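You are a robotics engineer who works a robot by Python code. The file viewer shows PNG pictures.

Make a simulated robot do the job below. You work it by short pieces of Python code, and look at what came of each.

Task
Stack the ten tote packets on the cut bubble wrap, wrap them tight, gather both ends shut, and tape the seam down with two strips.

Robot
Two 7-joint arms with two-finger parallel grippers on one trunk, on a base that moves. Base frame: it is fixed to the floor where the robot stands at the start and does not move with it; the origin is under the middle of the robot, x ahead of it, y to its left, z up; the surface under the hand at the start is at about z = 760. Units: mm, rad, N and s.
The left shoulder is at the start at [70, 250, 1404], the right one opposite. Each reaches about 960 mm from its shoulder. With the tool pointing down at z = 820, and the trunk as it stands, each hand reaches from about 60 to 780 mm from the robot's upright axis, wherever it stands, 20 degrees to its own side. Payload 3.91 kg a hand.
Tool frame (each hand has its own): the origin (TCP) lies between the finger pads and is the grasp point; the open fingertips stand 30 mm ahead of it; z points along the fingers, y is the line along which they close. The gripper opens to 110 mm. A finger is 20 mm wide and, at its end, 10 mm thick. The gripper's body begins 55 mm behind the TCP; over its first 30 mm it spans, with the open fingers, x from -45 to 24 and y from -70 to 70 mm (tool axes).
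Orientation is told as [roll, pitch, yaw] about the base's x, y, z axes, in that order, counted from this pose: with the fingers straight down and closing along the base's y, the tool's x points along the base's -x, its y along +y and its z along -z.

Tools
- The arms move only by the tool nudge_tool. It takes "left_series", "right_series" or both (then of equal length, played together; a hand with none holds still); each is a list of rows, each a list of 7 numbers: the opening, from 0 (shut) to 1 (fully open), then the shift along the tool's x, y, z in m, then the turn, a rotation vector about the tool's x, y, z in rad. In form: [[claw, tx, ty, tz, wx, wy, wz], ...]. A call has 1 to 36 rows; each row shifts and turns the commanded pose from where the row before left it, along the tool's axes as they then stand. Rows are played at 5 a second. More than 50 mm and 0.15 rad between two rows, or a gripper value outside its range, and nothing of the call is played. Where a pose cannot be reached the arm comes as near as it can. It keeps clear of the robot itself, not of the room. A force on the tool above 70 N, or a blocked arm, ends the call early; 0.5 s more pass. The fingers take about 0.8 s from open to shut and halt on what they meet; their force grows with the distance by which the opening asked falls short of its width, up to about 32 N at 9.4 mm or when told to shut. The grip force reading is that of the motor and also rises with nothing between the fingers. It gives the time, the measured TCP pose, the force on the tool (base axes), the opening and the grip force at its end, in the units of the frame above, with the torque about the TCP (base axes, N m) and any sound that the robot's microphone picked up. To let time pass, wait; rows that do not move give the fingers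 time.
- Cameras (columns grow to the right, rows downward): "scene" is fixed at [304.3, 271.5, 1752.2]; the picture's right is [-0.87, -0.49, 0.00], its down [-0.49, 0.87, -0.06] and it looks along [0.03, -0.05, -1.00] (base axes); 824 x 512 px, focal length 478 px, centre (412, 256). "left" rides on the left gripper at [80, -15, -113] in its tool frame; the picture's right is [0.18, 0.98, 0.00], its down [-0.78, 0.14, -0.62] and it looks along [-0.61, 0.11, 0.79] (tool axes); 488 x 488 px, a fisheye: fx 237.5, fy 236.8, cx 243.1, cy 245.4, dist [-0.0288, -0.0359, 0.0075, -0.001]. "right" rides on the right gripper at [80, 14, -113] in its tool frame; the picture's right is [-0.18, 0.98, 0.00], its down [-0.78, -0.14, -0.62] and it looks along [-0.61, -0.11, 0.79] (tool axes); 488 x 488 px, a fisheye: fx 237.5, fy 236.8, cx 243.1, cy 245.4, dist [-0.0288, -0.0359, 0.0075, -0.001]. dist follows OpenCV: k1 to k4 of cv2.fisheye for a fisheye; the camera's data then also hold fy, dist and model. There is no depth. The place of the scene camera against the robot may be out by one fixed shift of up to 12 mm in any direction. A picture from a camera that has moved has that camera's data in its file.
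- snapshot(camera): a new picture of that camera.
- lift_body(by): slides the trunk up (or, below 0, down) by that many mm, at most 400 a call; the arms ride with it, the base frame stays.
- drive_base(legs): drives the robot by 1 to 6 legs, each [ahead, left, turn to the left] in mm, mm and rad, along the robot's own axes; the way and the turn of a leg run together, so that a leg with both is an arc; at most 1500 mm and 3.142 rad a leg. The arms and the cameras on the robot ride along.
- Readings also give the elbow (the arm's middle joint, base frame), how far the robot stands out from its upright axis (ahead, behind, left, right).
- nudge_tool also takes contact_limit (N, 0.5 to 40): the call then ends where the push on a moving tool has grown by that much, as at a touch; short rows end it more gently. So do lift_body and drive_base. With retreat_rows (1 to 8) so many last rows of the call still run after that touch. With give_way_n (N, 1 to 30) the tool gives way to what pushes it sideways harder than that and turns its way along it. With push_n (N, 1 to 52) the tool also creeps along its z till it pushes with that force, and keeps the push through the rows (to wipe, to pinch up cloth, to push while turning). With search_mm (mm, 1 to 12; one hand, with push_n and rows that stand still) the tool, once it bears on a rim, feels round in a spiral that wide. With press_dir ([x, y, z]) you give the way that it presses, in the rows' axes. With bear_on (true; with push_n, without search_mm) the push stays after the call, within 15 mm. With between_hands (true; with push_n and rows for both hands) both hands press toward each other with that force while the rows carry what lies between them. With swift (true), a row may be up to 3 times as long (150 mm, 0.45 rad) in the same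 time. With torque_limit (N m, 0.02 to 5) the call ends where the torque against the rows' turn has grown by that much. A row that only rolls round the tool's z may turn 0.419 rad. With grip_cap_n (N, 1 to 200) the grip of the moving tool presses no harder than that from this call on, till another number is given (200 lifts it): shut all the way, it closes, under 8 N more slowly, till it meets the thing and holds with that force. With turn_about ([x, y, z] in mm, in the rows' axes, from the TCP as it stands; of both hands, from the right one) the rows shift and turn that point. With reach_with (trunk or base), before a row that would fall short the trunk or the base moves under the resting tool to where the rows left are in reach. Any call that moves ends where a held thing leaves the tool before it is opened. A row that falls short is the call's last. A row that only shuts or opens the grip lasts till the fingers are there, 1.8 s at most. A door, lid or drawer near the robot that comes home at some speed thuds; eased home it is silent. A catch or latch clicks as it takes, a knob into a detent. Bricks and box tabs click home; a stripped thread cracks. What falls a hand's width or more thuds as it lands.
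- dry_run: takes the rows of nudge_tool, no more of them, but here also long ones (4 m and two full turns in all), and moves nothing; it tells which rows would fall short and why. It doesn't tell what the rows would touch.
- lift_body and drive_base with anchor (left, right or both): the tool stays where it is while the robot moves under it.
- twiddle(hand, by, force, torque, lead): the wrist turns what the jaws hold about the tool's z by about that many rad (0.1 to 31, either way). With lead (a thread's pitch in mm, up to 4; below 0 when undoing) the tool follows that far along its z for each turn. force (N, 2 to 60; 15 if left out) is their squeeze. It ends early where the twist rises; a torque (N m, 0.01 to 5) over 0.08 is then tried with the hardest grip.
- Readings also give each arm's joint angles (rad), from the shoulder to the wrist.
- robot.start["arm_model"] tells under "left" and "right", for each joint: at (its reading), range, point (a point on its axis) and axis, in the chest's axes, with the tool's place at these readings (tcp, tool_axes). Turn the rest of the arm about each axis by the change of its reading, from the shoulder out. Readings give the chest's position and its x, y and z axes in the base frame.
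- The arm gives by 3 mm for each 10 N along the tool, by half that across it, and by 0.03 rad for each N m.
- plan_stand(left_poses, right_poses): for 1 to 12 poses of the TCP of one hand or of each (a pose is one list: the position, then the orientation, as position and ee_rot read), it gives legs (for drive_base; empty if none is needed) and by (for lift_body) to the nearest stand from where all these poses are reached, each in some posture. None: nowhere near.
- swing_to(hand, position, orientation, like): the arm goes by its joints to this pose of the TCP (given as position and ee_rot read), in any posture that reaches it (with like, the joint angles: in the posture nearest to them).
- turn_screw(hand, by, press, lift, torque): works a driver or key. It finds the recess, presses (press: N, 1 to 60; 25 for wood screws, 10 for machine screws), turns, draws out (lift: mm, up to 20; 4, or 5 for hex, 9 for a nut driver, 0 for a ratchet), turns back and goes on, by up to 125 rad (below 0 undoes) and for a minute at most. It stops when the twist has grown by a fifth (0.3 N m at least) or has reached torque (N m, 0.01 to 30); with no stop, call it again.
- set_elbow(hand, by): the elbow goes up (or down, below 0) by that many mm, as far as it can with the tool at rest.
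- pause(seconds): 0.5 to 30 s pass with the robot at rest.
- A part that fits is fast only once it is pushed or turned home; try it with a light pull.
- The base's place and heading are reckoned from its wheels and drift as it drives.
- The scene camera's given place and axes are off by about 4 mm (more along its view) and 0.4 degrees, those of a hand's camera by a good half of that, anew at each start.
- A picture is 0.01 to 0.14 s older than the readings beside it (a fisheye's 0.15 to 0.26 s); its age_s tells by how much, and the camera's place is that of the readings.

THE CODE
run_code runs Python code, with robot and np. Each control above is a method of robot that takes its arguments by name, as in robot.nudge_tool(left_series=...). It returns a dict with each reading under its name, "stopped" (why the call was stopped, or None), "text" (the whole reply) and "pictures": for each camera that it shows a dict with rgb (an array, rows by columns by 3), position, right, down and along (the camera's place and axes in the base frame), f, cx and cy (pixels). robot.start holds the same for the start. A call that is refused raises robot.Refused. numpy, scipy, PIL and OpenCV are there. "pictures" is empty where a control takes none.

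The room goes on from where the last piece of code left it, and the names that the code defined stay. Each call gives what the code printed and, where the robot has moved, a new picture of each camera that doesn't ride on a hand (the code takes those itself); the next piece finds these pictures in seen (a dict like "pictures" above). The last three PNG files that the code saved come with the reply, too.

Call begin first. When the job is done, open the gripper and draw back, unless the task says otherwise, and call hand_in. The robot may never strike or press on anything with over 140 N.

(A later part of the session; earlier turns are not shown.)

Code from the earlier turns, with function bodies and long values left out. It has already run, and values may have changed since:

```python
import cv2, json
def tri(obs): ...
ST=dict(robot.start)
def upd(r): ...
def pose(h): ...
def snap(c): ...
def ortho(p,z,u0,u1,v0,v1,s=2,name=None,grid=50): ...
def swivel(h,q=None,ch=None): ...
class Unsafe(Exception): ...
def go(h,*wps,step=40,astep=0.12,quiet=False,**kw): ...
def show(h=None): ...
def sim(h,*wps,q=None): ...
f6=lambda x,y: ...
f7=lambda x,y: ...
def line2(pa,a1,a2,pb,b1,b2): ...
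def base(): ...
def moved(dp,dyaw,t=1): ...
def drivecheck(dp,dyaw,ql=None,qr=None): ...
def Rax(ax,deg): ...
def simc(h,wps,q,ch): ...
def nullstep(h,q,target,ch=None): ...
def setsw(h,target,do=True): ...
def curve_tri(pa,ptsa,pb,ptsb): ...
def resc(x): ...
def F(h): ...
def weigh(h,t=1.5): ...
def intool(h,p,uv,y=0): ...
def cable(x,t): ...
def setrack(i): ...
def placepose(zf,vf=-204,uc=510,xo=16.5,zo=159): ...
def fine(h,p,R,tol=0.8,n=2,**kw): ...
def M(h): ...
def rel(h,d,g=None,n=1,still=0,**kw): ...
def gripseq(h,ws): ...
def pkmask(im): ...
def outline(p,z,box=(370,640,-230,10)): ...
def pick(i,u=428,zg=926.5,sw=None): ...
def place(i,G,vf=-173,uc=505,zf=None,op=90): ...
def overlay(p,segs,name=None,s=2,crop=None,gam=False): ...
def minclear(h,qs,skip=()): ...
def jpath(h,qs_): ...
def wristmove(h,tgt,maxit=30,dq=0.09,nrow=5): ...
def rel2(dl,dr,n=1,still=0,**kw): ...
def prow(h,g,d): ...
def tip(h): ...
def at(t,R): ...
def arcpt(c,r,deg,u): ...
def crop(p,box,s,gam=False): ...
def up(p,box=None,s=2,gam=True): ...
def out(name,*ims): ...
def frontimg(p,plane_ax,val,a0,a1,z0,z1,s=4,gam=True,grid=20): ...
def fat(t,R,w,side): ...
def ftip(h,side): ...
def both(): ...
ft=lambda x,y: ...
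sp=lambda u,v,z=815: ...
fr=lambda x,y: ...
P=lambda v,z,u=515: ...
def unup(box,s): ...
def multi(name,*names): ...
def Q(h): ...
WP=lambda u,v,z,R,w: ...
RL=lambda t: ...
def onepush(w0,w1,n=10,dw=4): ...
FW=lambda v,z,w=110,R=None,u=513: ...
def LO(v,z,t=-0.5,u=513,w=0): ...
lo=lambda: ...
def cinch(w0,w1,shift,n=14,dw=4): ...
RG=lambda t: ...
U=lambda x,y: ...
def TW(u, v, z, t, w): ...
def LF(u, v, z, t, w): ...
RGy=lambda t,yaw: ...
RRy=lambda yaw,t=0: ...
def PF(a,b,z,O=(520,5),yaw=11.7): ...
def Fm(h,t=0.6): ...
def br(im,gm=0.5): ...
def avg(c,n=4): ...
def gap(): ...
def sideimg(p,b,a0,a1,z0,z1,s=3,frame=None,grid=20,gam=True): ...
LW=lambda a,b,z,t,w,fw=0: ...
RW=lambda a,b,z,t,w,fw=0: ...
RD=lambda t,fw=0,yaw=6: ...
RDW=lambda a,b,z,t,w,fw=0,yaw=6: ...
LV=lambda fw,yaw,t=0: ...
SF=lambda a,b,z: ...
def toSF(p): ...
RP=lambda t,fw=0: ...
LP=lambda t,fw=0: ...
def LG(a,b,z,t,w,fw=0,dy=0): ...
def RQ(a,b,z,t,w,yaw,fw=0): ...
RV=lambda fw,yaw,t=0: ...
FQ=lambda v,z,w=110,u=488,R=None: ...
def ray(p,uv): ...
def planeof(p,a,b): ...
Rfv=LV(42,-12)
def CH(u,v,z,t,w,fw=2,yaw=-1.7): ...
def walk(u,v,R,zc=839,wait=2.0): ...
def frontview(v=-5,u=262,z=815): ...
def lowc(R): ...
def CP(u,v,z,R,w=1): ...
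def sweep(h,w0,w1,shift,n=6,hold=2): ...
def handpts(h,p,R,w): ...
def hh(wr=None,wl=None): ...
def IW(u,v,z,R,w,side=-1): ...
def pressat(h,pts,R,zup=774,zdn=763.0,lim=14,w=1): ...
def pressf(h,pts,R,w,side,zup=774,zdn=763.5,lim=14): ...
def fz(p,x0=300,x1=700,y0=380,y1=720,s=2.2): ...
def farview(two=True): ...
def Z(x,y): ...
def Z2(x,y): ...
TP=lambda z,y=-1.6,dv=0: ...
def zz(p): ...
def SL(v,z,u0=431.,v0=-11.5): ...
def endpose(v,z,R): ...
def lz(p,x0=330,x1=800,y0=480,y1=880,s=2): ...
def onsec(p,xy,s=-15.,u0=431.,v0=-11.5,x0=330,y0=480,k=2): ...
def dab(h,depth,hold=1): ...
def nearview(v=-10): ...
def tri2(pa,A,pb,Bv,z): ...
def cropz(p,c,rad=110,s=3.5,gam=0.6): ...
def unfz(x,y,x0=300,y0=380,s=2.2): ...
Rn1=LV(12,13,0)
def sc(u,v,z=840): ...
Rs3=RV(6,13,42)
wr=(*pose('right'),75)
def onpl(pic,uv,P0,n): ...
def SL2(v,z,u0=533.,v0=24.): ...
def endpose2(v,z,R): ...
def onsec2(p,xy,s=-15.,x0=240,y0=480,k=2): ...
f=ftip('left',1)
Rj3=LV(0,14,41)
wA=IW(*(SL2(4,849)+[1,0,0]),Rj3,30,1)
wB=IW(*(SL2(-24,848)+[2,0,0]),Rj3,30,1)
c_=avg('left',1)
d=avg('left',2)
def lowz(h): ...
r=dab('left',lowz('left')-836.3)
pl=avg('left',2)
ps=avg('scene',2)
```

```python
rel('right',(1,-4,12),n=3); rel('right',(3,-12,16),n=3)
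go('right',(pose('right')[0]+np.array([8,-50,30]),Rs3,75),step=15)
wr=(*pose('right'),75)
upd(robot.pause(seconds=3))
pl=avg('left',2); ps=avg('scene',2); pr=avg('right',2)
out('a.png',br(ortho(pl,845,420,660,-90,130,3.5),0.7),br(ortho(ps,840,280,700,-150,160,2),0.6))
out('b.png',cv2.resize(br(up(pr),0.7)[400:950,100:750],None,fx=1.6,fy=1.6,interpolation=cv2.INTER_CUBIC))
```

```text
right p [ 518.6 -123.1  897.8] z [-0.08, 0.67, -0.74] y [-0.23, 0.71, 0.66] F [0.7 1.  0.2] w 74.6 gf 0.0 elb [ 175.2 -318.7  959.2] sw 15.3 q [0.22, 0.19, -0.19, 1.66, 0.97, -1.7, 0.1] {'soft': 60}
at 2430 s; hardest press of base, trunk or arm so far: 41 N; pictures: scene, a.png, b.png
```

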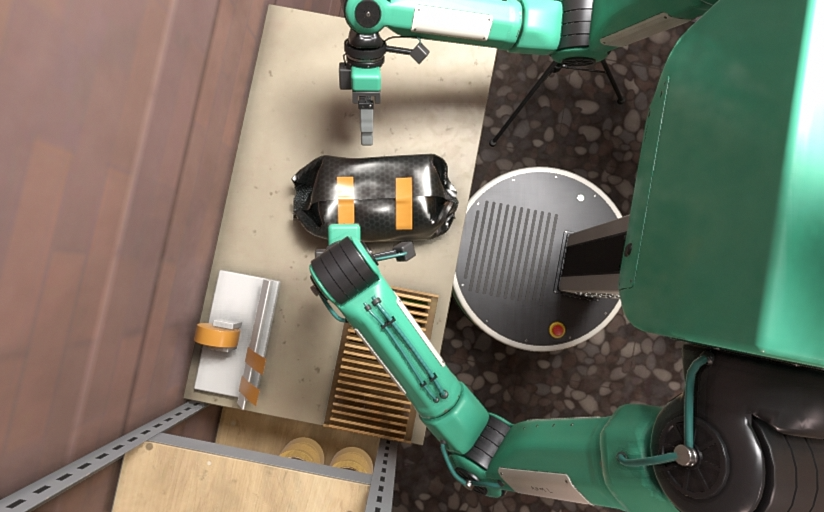

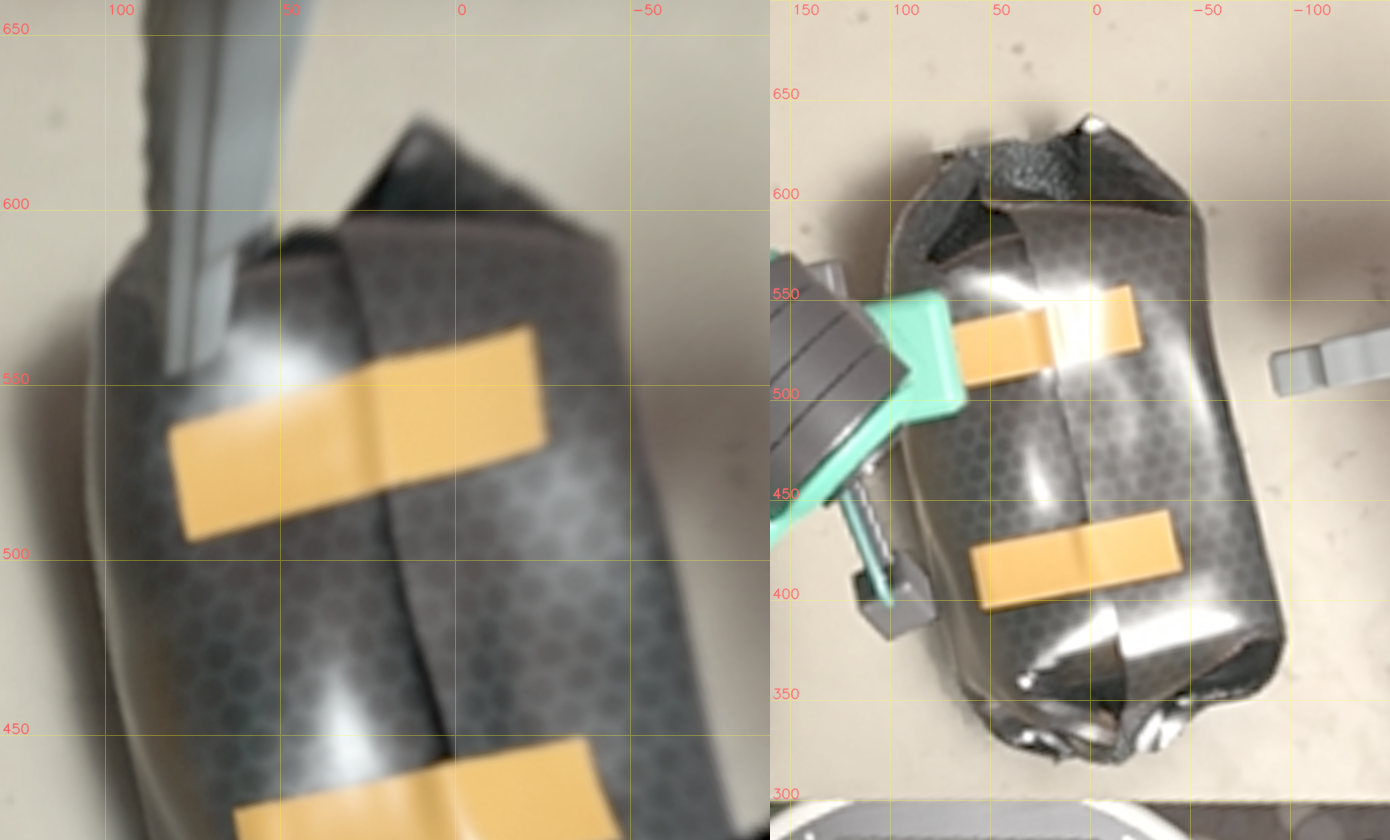

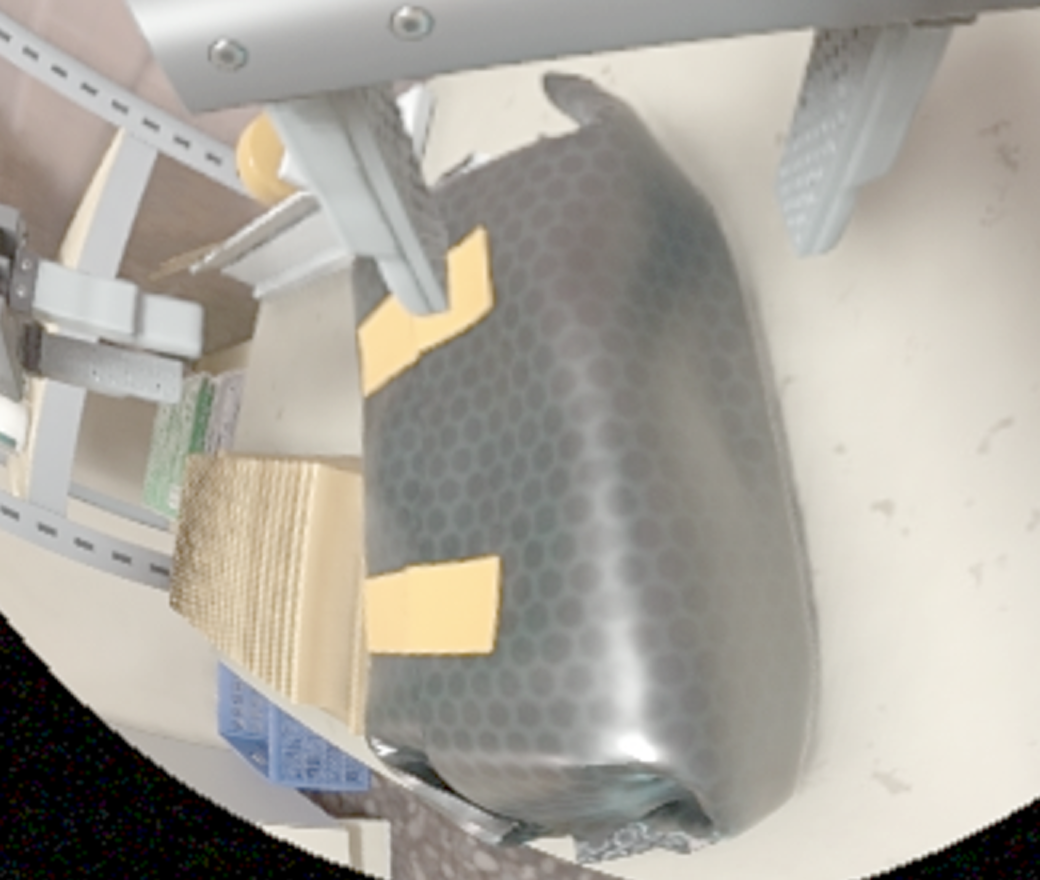

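```python
go('right',WP(540,-170,900,RV(3,13,25),75),step=25,quiet=True); wr=(*pose('right'),75)
show('right')
sim('left',WP(600,90,895,LV(4,10,8),110),WP(690,35,870,LV(0,10,0),110))
go('left',WP(600,90,895,LV(4,10,8),110))
setsw('left',38)
fa=farview()
ps=avg('scene',2)
out('b.png',br(ortho(ps,830,280,700,-150,160,2),0.6))
```

```text
right p [ 542.1 -185.9  926.1] z [-0.04, 0.43, -0.9] y [-0.22, 0.88, 0.43] F [ 0.1 -0.6  0.2] w 74.6 gf 0.1 elb [ 210.2 -376.8  988. ] sw 25.8 q [0.33, 0.34, -0.29, 1.71, 0.87, -1.79, 0.23] {'soft': 50, 'cable': 61}
left {'post1': 85, 'board': 91, 'wall': 68, 'tape': 96} lim [1.49, 0.4, 1.82, 0.55, 2.28, 0.27, 2.02] q [0.84, -0.0, -0.75, 0.95, 0.53, -1.63, 0.77] elb [ 376.8  233.1 1084.9] 32.6
left p [594.8  92.9 924.8] z [0.1, -0.12, -0.99] y [-0.16, 0.98, -0.14] F [-0.7  0.2  1. ] w 110.1 gf 0.1 elb [ 289.7  336.4 1017.3] sw 32.2 q [0.56, 0.25, -0.66, 1.6, 0.57, -1.72, 0.86] {}
left swivel 36.1 dz 12.9
at 2436 s; hardest press of base, trunk or arm so far: 41 N; pictures: scene, a.png, b.png
```

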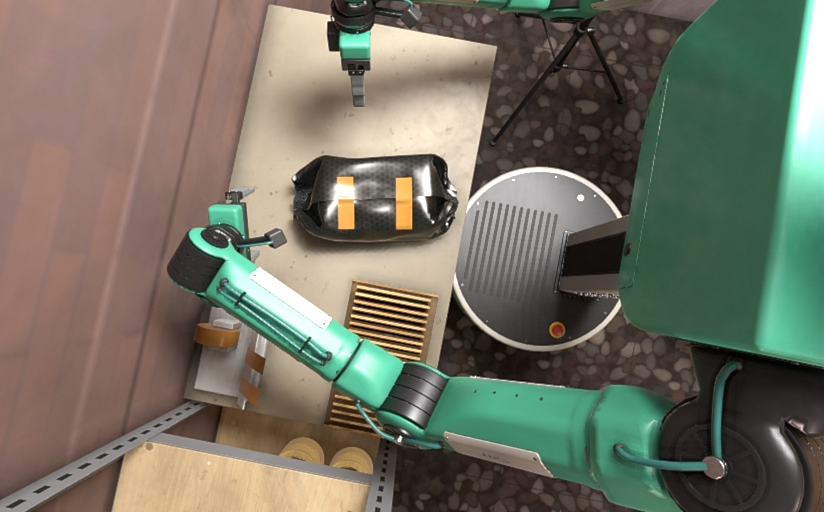

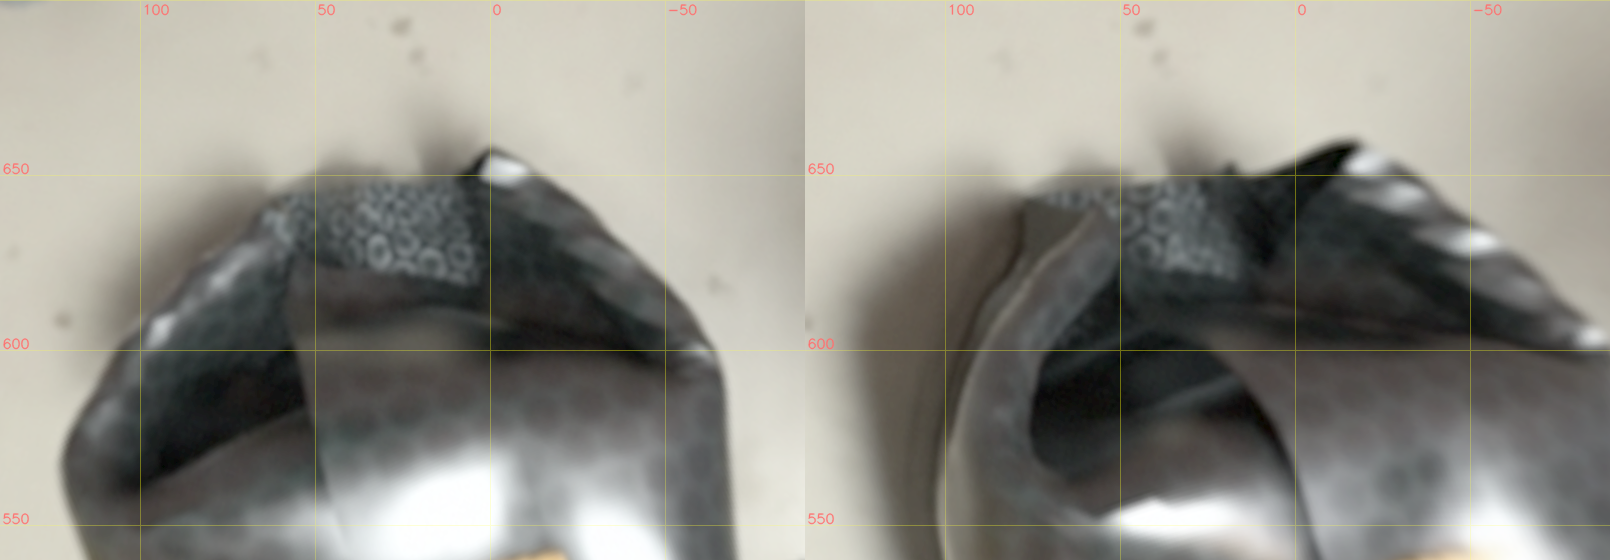

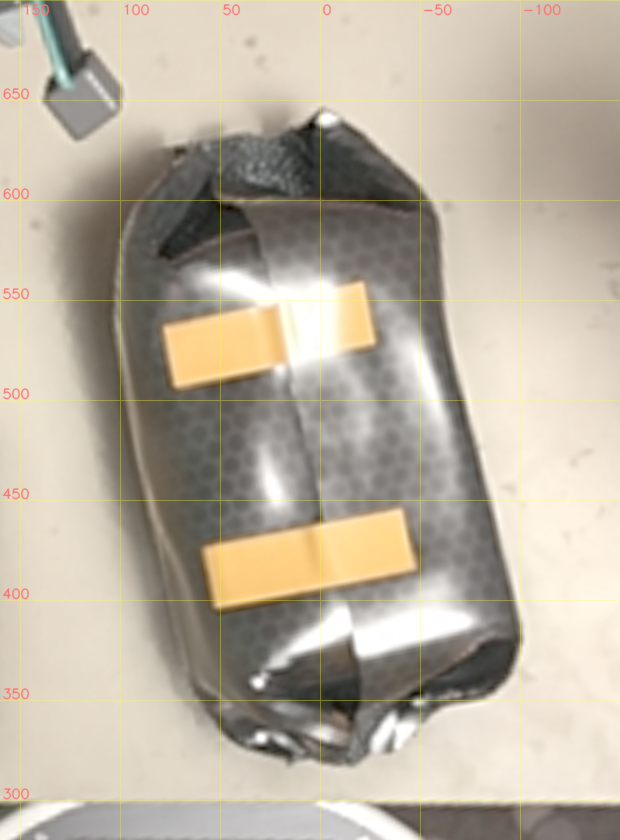

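```python
Rq_=LV(-6,13,0)
seq=[WP(698,50,800,Rq_,105),WP(688,47,764.5,Rq_,105),WP(655,39,763.5,Rq_,105)]
print([hh(wr,w) for w in seq]); sim('left',*seq)
go('left',WP(692,60,860,LV(-3,10,5),105),seq[0],step=20,quiet=True)
go('left',seq[1],step=8,contact_limit=6,quiet=True)
go('left',seq[2],step=8,contact_limit=6,quiet=True)
sweep('left',105,68,(-12,-2.5,0),hold=1)
b=snap('left')
sweep('left',68,36,(-11,-2,0),hold=1)
sweep('left',36,12,(-5,-1,0),n=3,hold=0)
gripseq('left',[0]*7); show('left')
a=snap('left')
gripseq('left',[22,42,62,78])
rel('left',(60,13,3),n=6)
go('left',WP(695,45,830,Rq_,110),step=20,quiet=True)
fa=farview()
ps=avg('scene',2)
out('c.png',*[br(x['rgb'][:330].astype(np.uint8),0.6) for x in (b,a)])
out('b.png',br(ortho(ps,830,280,700,-150,160,2),0.6))
```

```text
[146, 138, 118]
left {'post1': 89, 'board': 114, 'wall': 38, 'table': 120, 'tape': 46} lim [1.84, 0.29, 1.76, 0.42, 2.03, 0.51, 2.25] q [0.79, -0.03, -0.8, 0.73, 0.6, -1.46, 0.75] elb [ 362.   220.2 1069.5] 34.4
left p [628.6  35.  794.4] z [-0.11, -0.03, -0.99] y [-0.22, 0.98, -0.01] F [ 0.5 -0.1  0. ] w 5.1 gf 31.2 elb [ 338.9  241.8 1043. ] sw 33.6 q [0.7, 0.02, -0.81, 0.92, 0.58, -1.52, 0.82] {}
at 2457 s; hardest press of base, trunk or arm so far: 41 N; pictures: scene, a.png, c.png, b.png
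```

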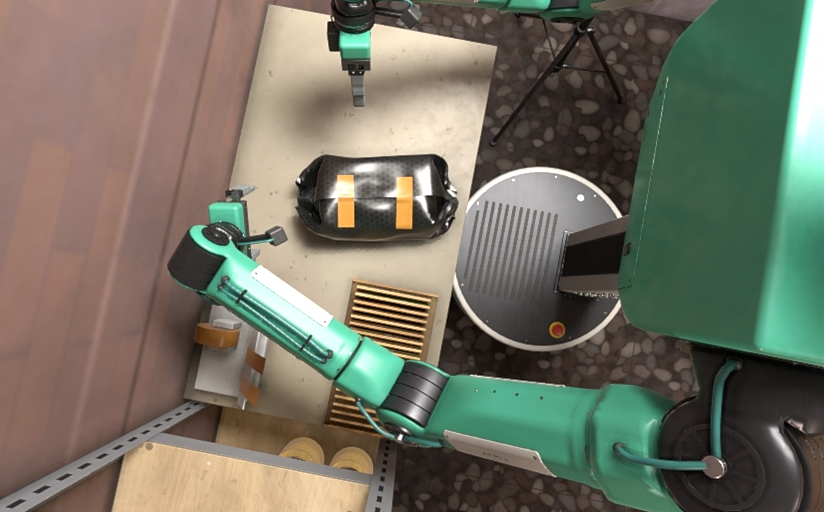

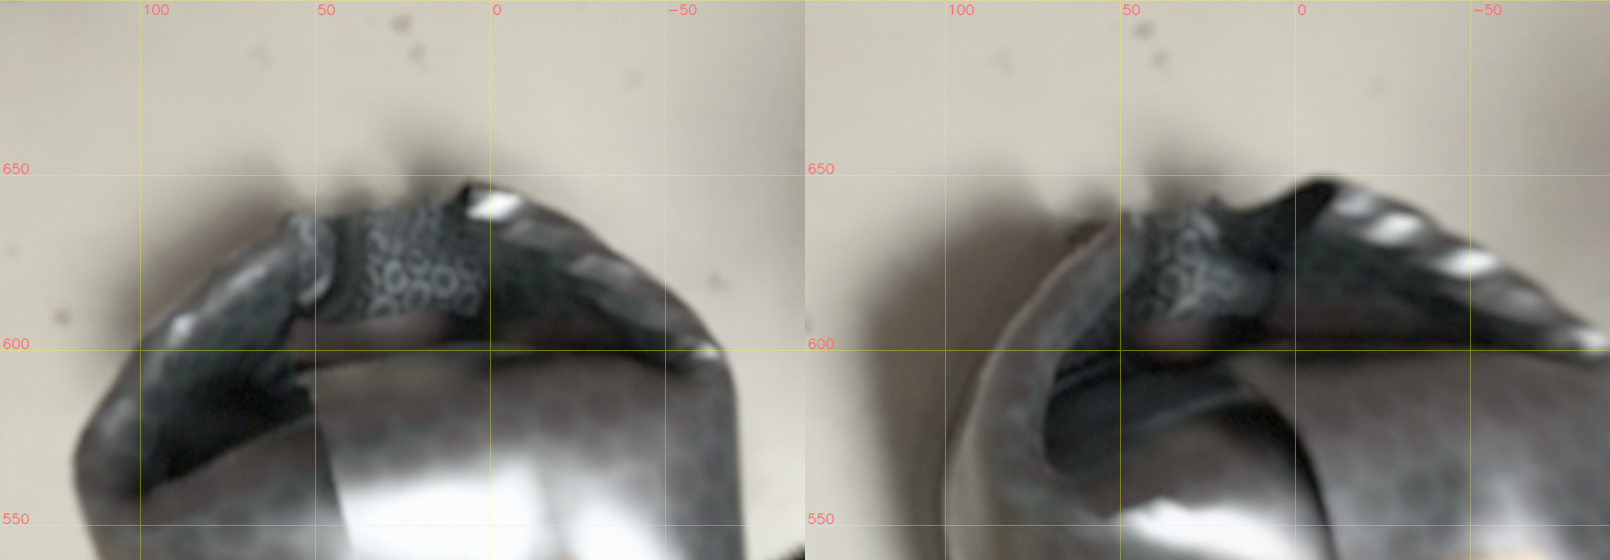

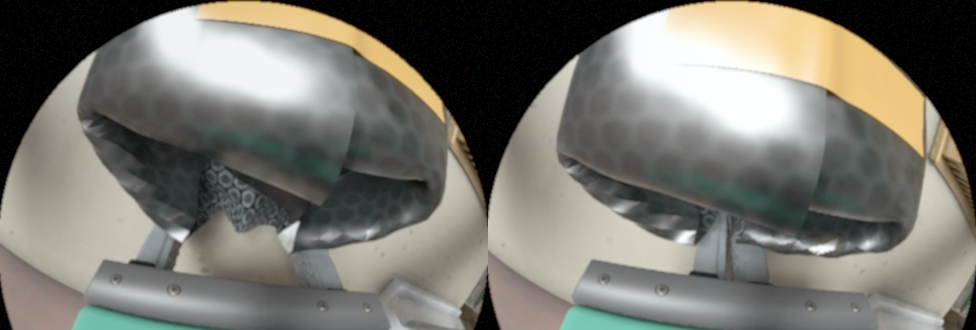

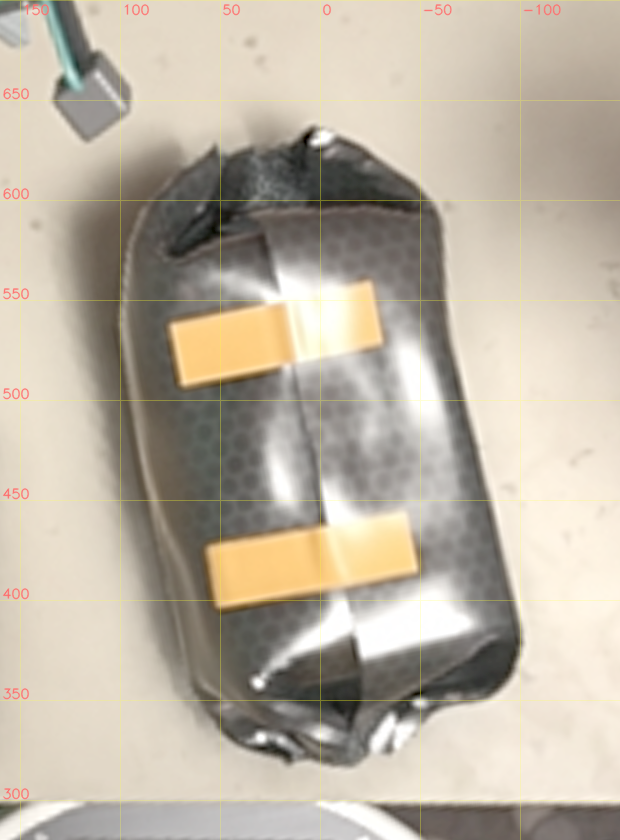

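```python
rt=[WP(560,100,900,LV(6,10,5),110),WP(420,95,900,LV(12,5,0),110)]
sim('left',rt[0])
go('left',rt[0]); setsw('left',30); sim('left',rt[1]); go('left',rt[1])
setsw('left',20)
go('left',WP(330,60,890,LV(25,0,0),110),quiet=True)
setsw('left',36)
p1,p2,ps=nearview(-15)
```

```text
left {'post1': 71, 'board': 84, 'wall': 81, 'tape': 49} lim [1.68, 0.62, 1.83, 0.79, 2.04, 0.25, 2.05] q [0.53, 0.32, -0.74, 1.73, 0.57, -1.76, 0.96] elb [ 276.5  362.  1018.2] 36.8
left p [558.  102.  928.6] z [0.12, -0.07, -0.99] y [-0.16, 0.98, -0.09] F [-0.2 -0.2 -0.5] w 109.6 gf 0.0 elb [ 278.4  365.7 1017.2] sw 37.0 q [0.53, 0.32, -0.74, 1.73, 0.57, -1.76, 0.97] {'post1': 70}
left swivel 30.7 dz -17.2
left {'post1': 97, 'board': 104, 'rack': 119, 'divid': 119, 'tape': 113} lim [1.42, 0.66, 1.74, 0.39, 2.37, 0.12, 1.98] q [0.27, 0.36, -0.82, 2.12, 0.29, -1.89, 1.02] elb [181.3 376.8 979.5] 30.7
left p [413.1  95.  929.5] z [0.21, 0.02, -0.98] y [-0.09, 1.0, 0.0] F [-0.4 -0.5  0.1] w 109.6 gf 0.1 elb [181.1 376.1 976.3] sw 30.1 q [0.26, 0.36, -0.82, 2.14, 0.28, -1.9, 1.02] {}
left swivel 21.7 dz -20.1
left swivel 35.2 dz 38.0
at 2466 s; hardest press of base, trunk or arm so far: 41 N; pictures: scene, a.png, b.png
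```

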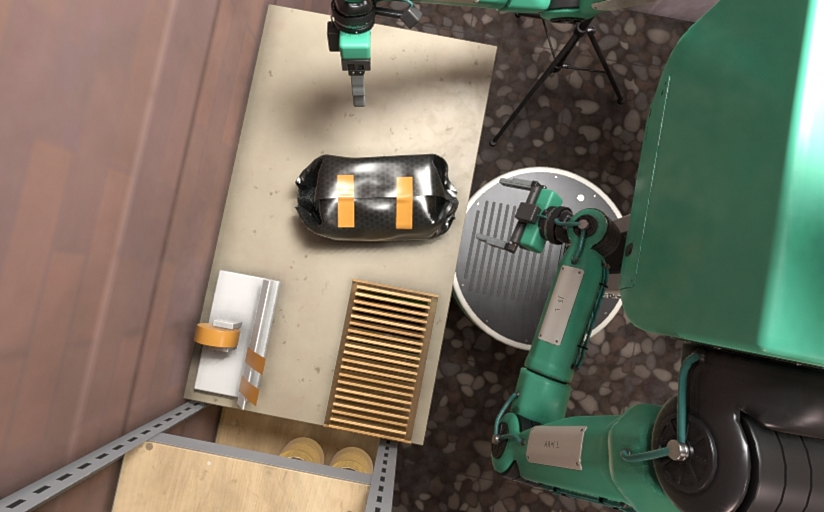

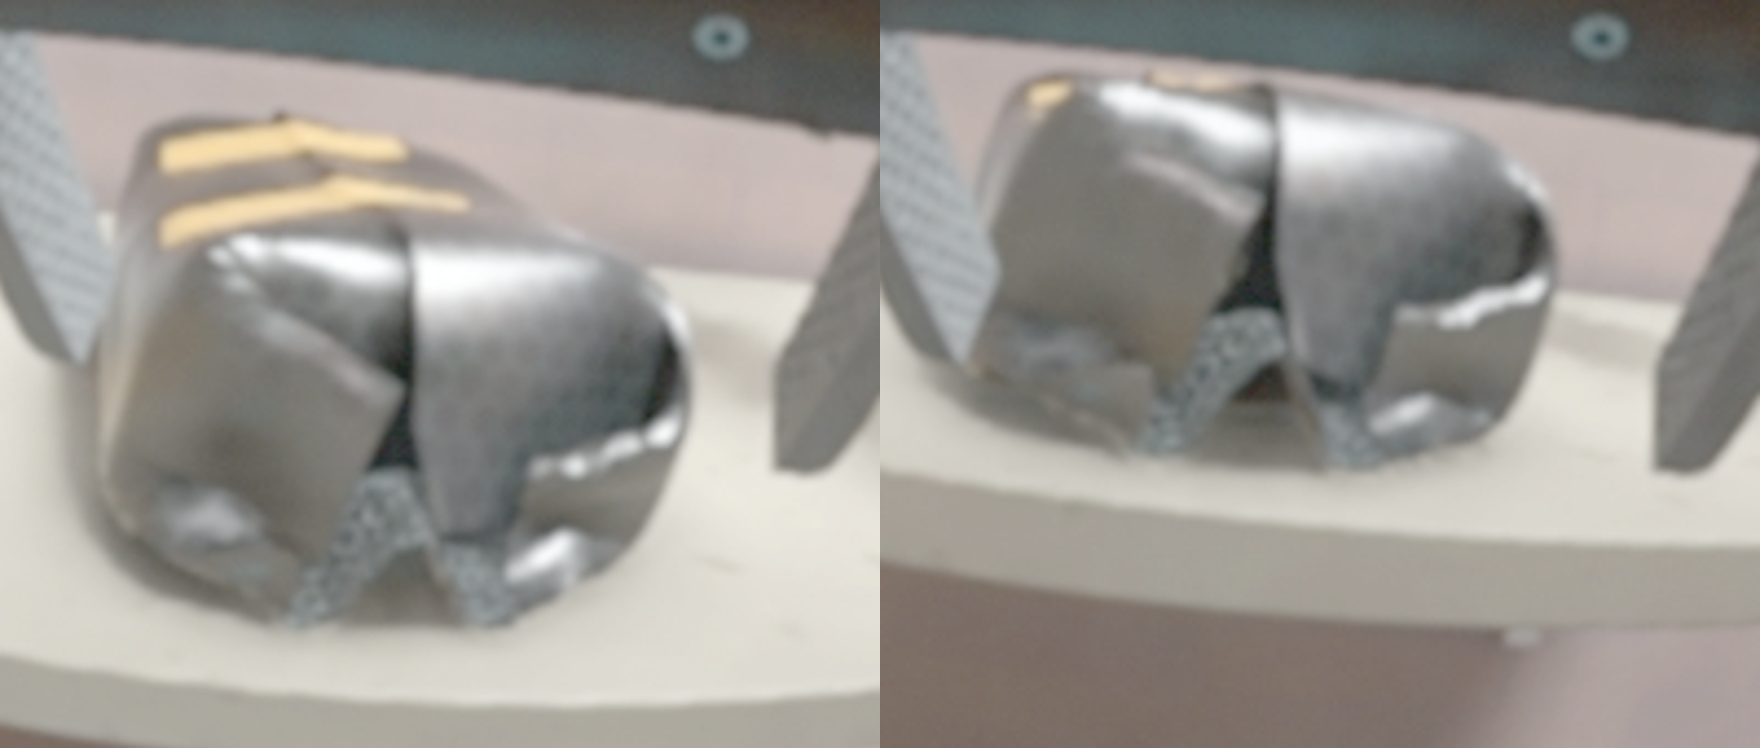

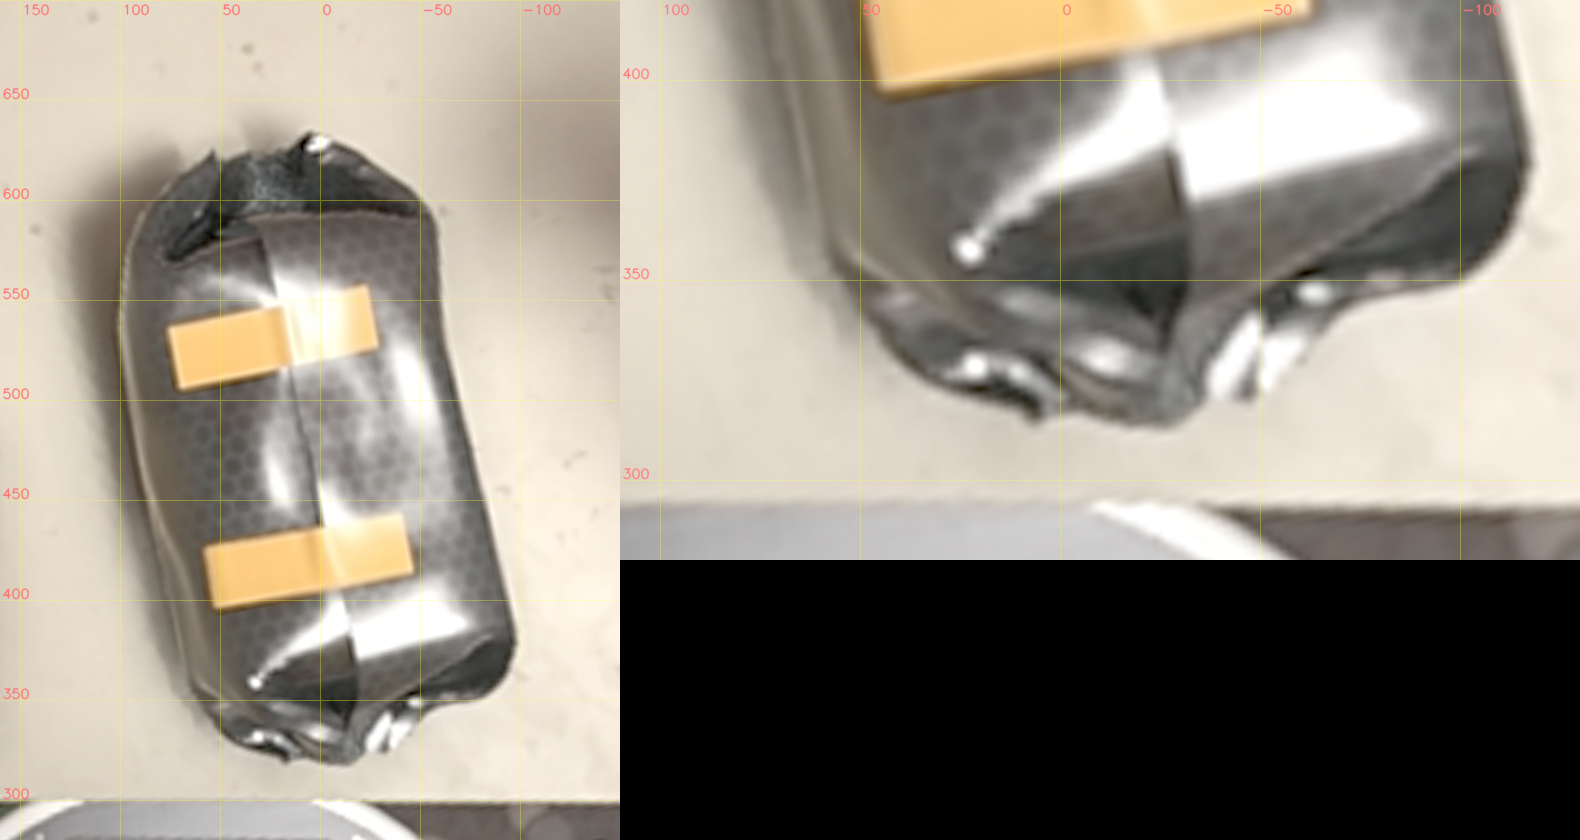

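```python
for nm,A_,S_ in [('s1 near-left',(165,247),(396,53)),('s1 far-left',(160,220),(426,58)),('s1 far seam',(335,177),(437,0)),('s1 right',(467,203),(430,-43)),('s2 near-left',(163,175),(506,70)),('s2 far-left',(158,140),(536,76)),('s2 far seam',(290,122),(547,19)),('s2 near-right',(405,160),(527,-28)),('s2 far-right',(403,141),(557,-22))]:
    X_,r_=tri([(p1,unfz(*A_)),(ps,sc(*S_))]); print(nm,X_,r_)
a0=avg('scene',2); b0=avg('left',2)
upd(robot.pause(seconds=20))
a1=avg('scene',2); b1=avg('left',2)
out('a.png',br(ortho(a0,830,280,700,-150,160,2),0.6),br(ortho(a1,830,280,700,-150,160,2),0.6))
out('b.png',fz(b0),fz(b1))
```

```text
s1 near-left [396.4  50.6 836.5] [2. 2.]
s1 far-left [426.3  56.5 838.3] [1.3 1.3]
s1 far seam [435.9   2.1 856.4] [0.8 0.8]
s1 right [429.1 -40.5 853.6] [0.5 0.5]
s2 near-left [506.2  68.9 840.1] [1.2 1.2]
s2 far-left [534.3  76.2 850.2] [0.8 0.8]
s2 far seam [542.8  21.9 862.4] [0.6 0.6]
s2 near-right [524.7 -26.3 853.6] [1.1 1.1]
s2 far-right [553.4 -23.2 857.8] [4.7 4.7]
at 2486 s; hardest press of base, trunk or arm so far: 41 N; pictures: scene, a.png, b.png
```

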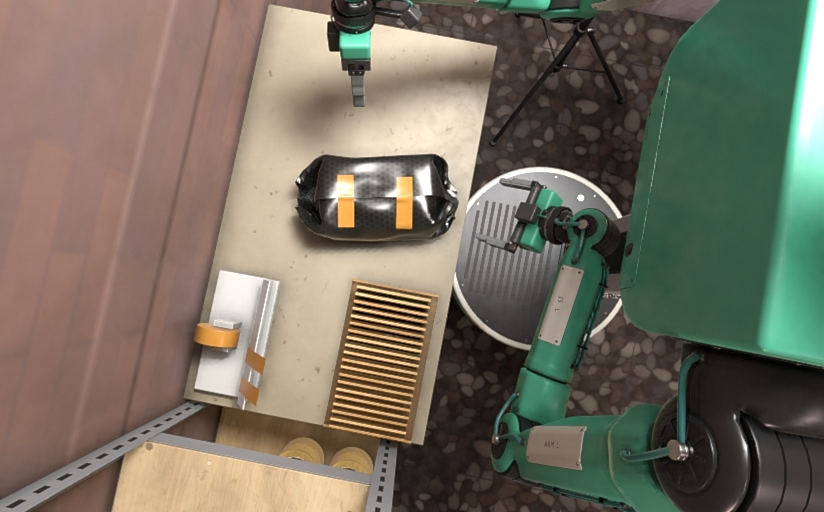

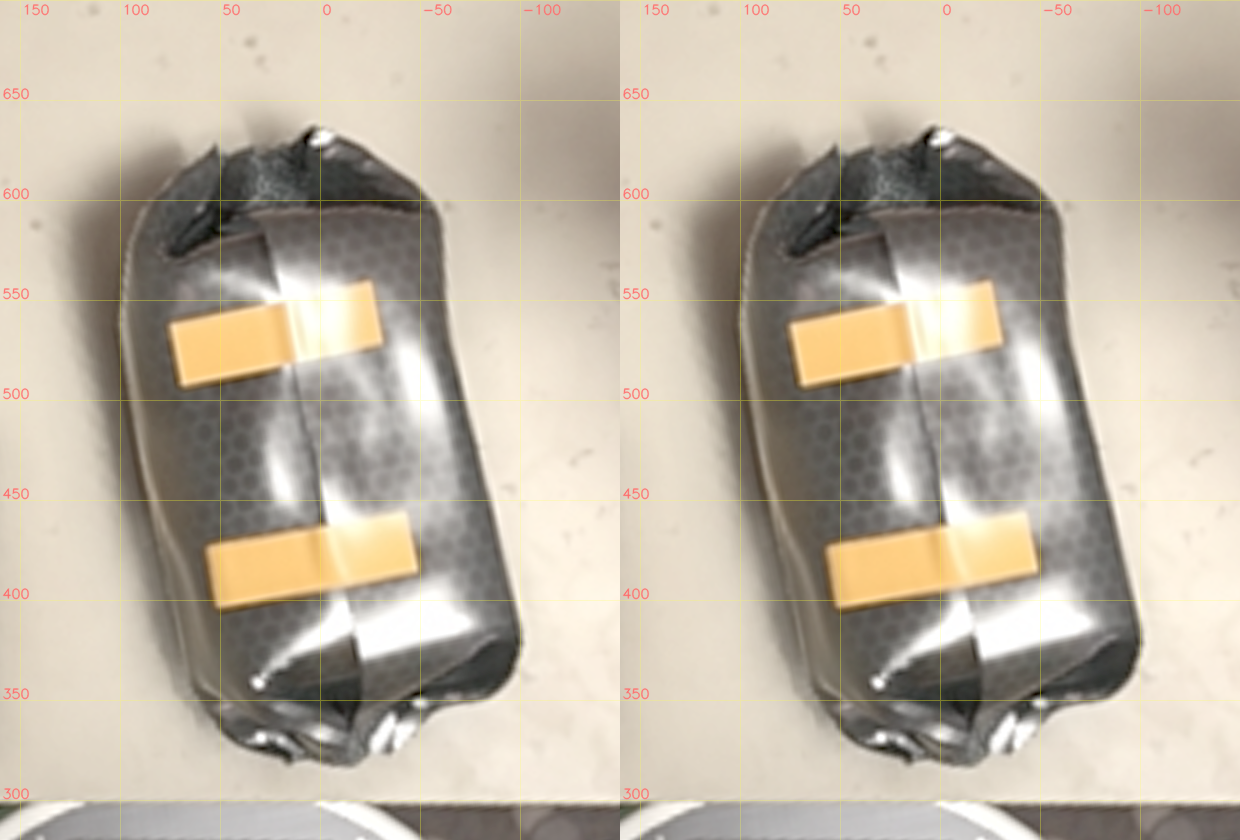

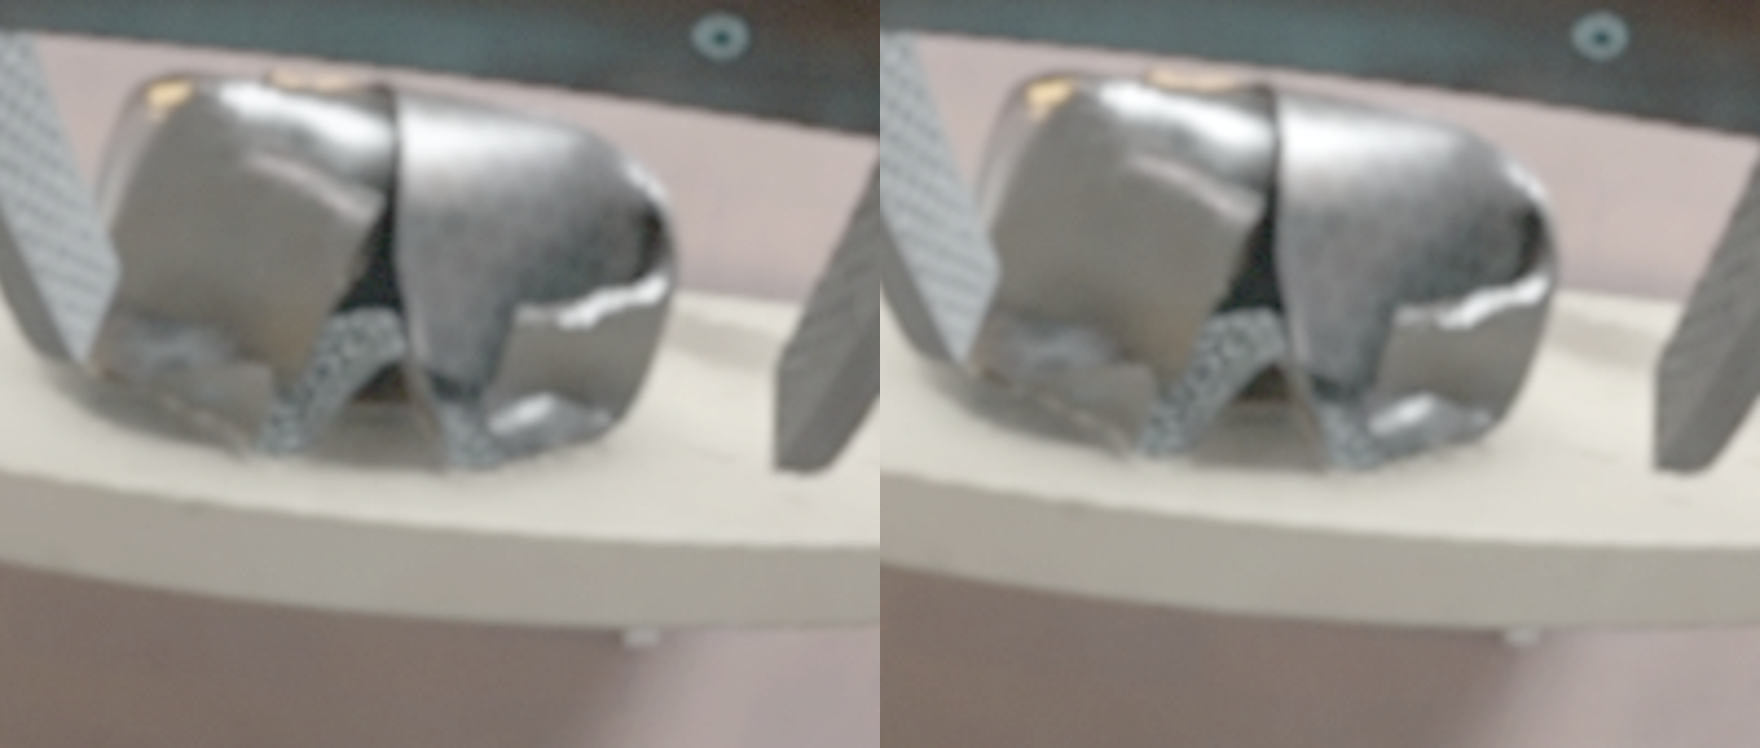

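```python
Rh_=RV(4,14,50)
for uu,vv in ((535,5),(525,5),(515,5)):
    wrf=WP(uu,vv,851,Rh_,0)
    res_=[]
    for Rq2_ in (LV(-6,13,0),LV(-8,13,0)):
        res_.append([hh(wrf,w) for w in (WP(655,39,763.5,Rq2_,105),WP(632,35,763.5,Rq2_,36),WP(626,34,763.5,Rq2_,5))])
    print(uu,res_)
sim('right',WP(540,-90,905,RV(4,14,40),0),WP(525,5,880,Rh_,0),WP(525,5,851,Rh_,0))
for uu,vv in ((430,-20),(440,-18)):
    wrn=WP(uu,vv,851,Rh_,0)
    print(uu,[hh(wrn,w) for w in (WP(298,-25,768,Rn1,100),WP(320,-20,764.5,Rn1,100),WP(342,-19,765,Rn1,5))])
sim('right',WP(540,-90,905,RV(4,14,40),0),WP(440,-18,880,Rh_,0),WP(440,-18,851,Rh_,0)); show('right')
```

```text
535 [[16, 7, 7], [22, 4, 5]]
525 [[23, 5, 7], [24, 10, 5]]
515 [[23, 12, 6], [26, 18, 12]]
right {'soft': 50, 'soft2': 90, 'cable': 62} lim [1.45, 0.46, 2.26, 0.8, 1.85, 0.22, 2.78] q [0.29, 0.05, -0.31, 1.44, 1.01, -1.57, 0.08] elb [ 202.6 -267.3  962.2] 9.6
430 [57, 55, 49]
440 [61, 56, 52]
right {'soft': 50, 'soft2': 90, 'cable': 62} lim [1.24, 0.52, 2.27, 0.74, 1.85, 0.22, 2.78] q [0.08, 0.12, -0.3, 1.71, 1.01, -1.59, 0.13] elb [ 120.8 -294.4  944.4] 10.5
right p [ 543.  -185.4  927.4] z [-0.05, 0.43, -0.9] y [-0.23, 0.88, 0.43] F [-1.2  0.3 -0.5] w 74.6 gf 0.1 elb [ 211.5 -374.4  987.5] sw 25.7 q [0.33, 0.33, -0.29, 1.71, 0.87, -1.79, 0.22] {'soft': 50, 'cable': 62}
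at 2486 s; hardest press of base, trunk or arm so far: 41 N; pictures: none, as the robot has not moved
```

```python
wr=(*pose('right'),75)
go('left',WP(262,-5,850,Rfv,60),WP(330,40,890,LV(25,0,0),0),step=30,quiet=True)
Rp_=LV(10,13,6)
seq=[WP(415,5,885,Rp_,0),WP(420,2,845,Rp_,0),WP(420,2,875,Rp_,0),WP(530,24,880,Rp_,0),WP(532,24,845,Rp_,0),WP(530,24,885,Rp_,0)]
print([hh(wr,w) for w in seq]); sim('left',*seq)
go('left',seq[0],step=25)
if swivel('left')>40: setsw('left',33)
go('left',seq[1],step=6,quiet=True); print(lowz('left'),F('left'))
go('left',*seq[2:4],step=15,quiet=True)
go('left',seq[4],step=6,quiet=True); print(lowz('left'),F('left'))
go('left',seq[5],step=10)
go('left',WP(420,70,900,LV(14,5,0),110),step=30,quiet=True)
go('left',WP(330,60,890,LV(25,0,0),110),quiet=True)
setsw('left',36)
p1o,p2o,pso=p1,p2,ps
p1,p2,ps=nearview(-15)
out('a.png',fz(p1o),fz(p1))
out('b.png',br(ortho(pso,830,280,700,-150,160,2),0.6),br(ortho(ps,830,280,700,-150,160,2),0.6))
```

```text
[124, 110, 118, 98, 88, 101]
left {'post1': 101, 'board': 108, 'rack': 113, 'divid': 113} lim [1.46, 0.64, 1.26, 0.26, 2.41, 0.17, 1.68] q [0.53, 0.24, -0.9, 1.75, 0.45, -1.71, 1.16] elb [ 277.2  328.4 1007.8] 35.9
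left p [410.    8.3 915.5] z [0.2, -0.07, -0.98] y [-0.2, 0.97, -0.11] F [-0.1 -0.5  0.2] w 0.0 gf 21.8 elb [221.4 339.8 979.5] sw 31.0 q [0.37, 0.26, -1.01, 2.02, 0.32, -1.81, 1.33] {}
841.7211660971008 [ 0.7  0.4 -0.5]
843.1907563686624 [0.4 0.4 0.3]
left p [523.1  23.8 913.1] z [0.19, -0.06, -0.98] y [-0.2, 0.97, -0.1] F [-0.5 -0.5  0. ] w 0.0 gf 22.1 elb [ 276.3  331.2 1008.3] sw 36.4 q [0.53, 0.24, -0.92, 1.76, 0.45, -1.71, 1.18] {}
left swivel 35.8 dz 6.6
at 2503 s; hardest press of base, trunk or arm so far: 41 N; pictures: scene, a.png, b.png
```

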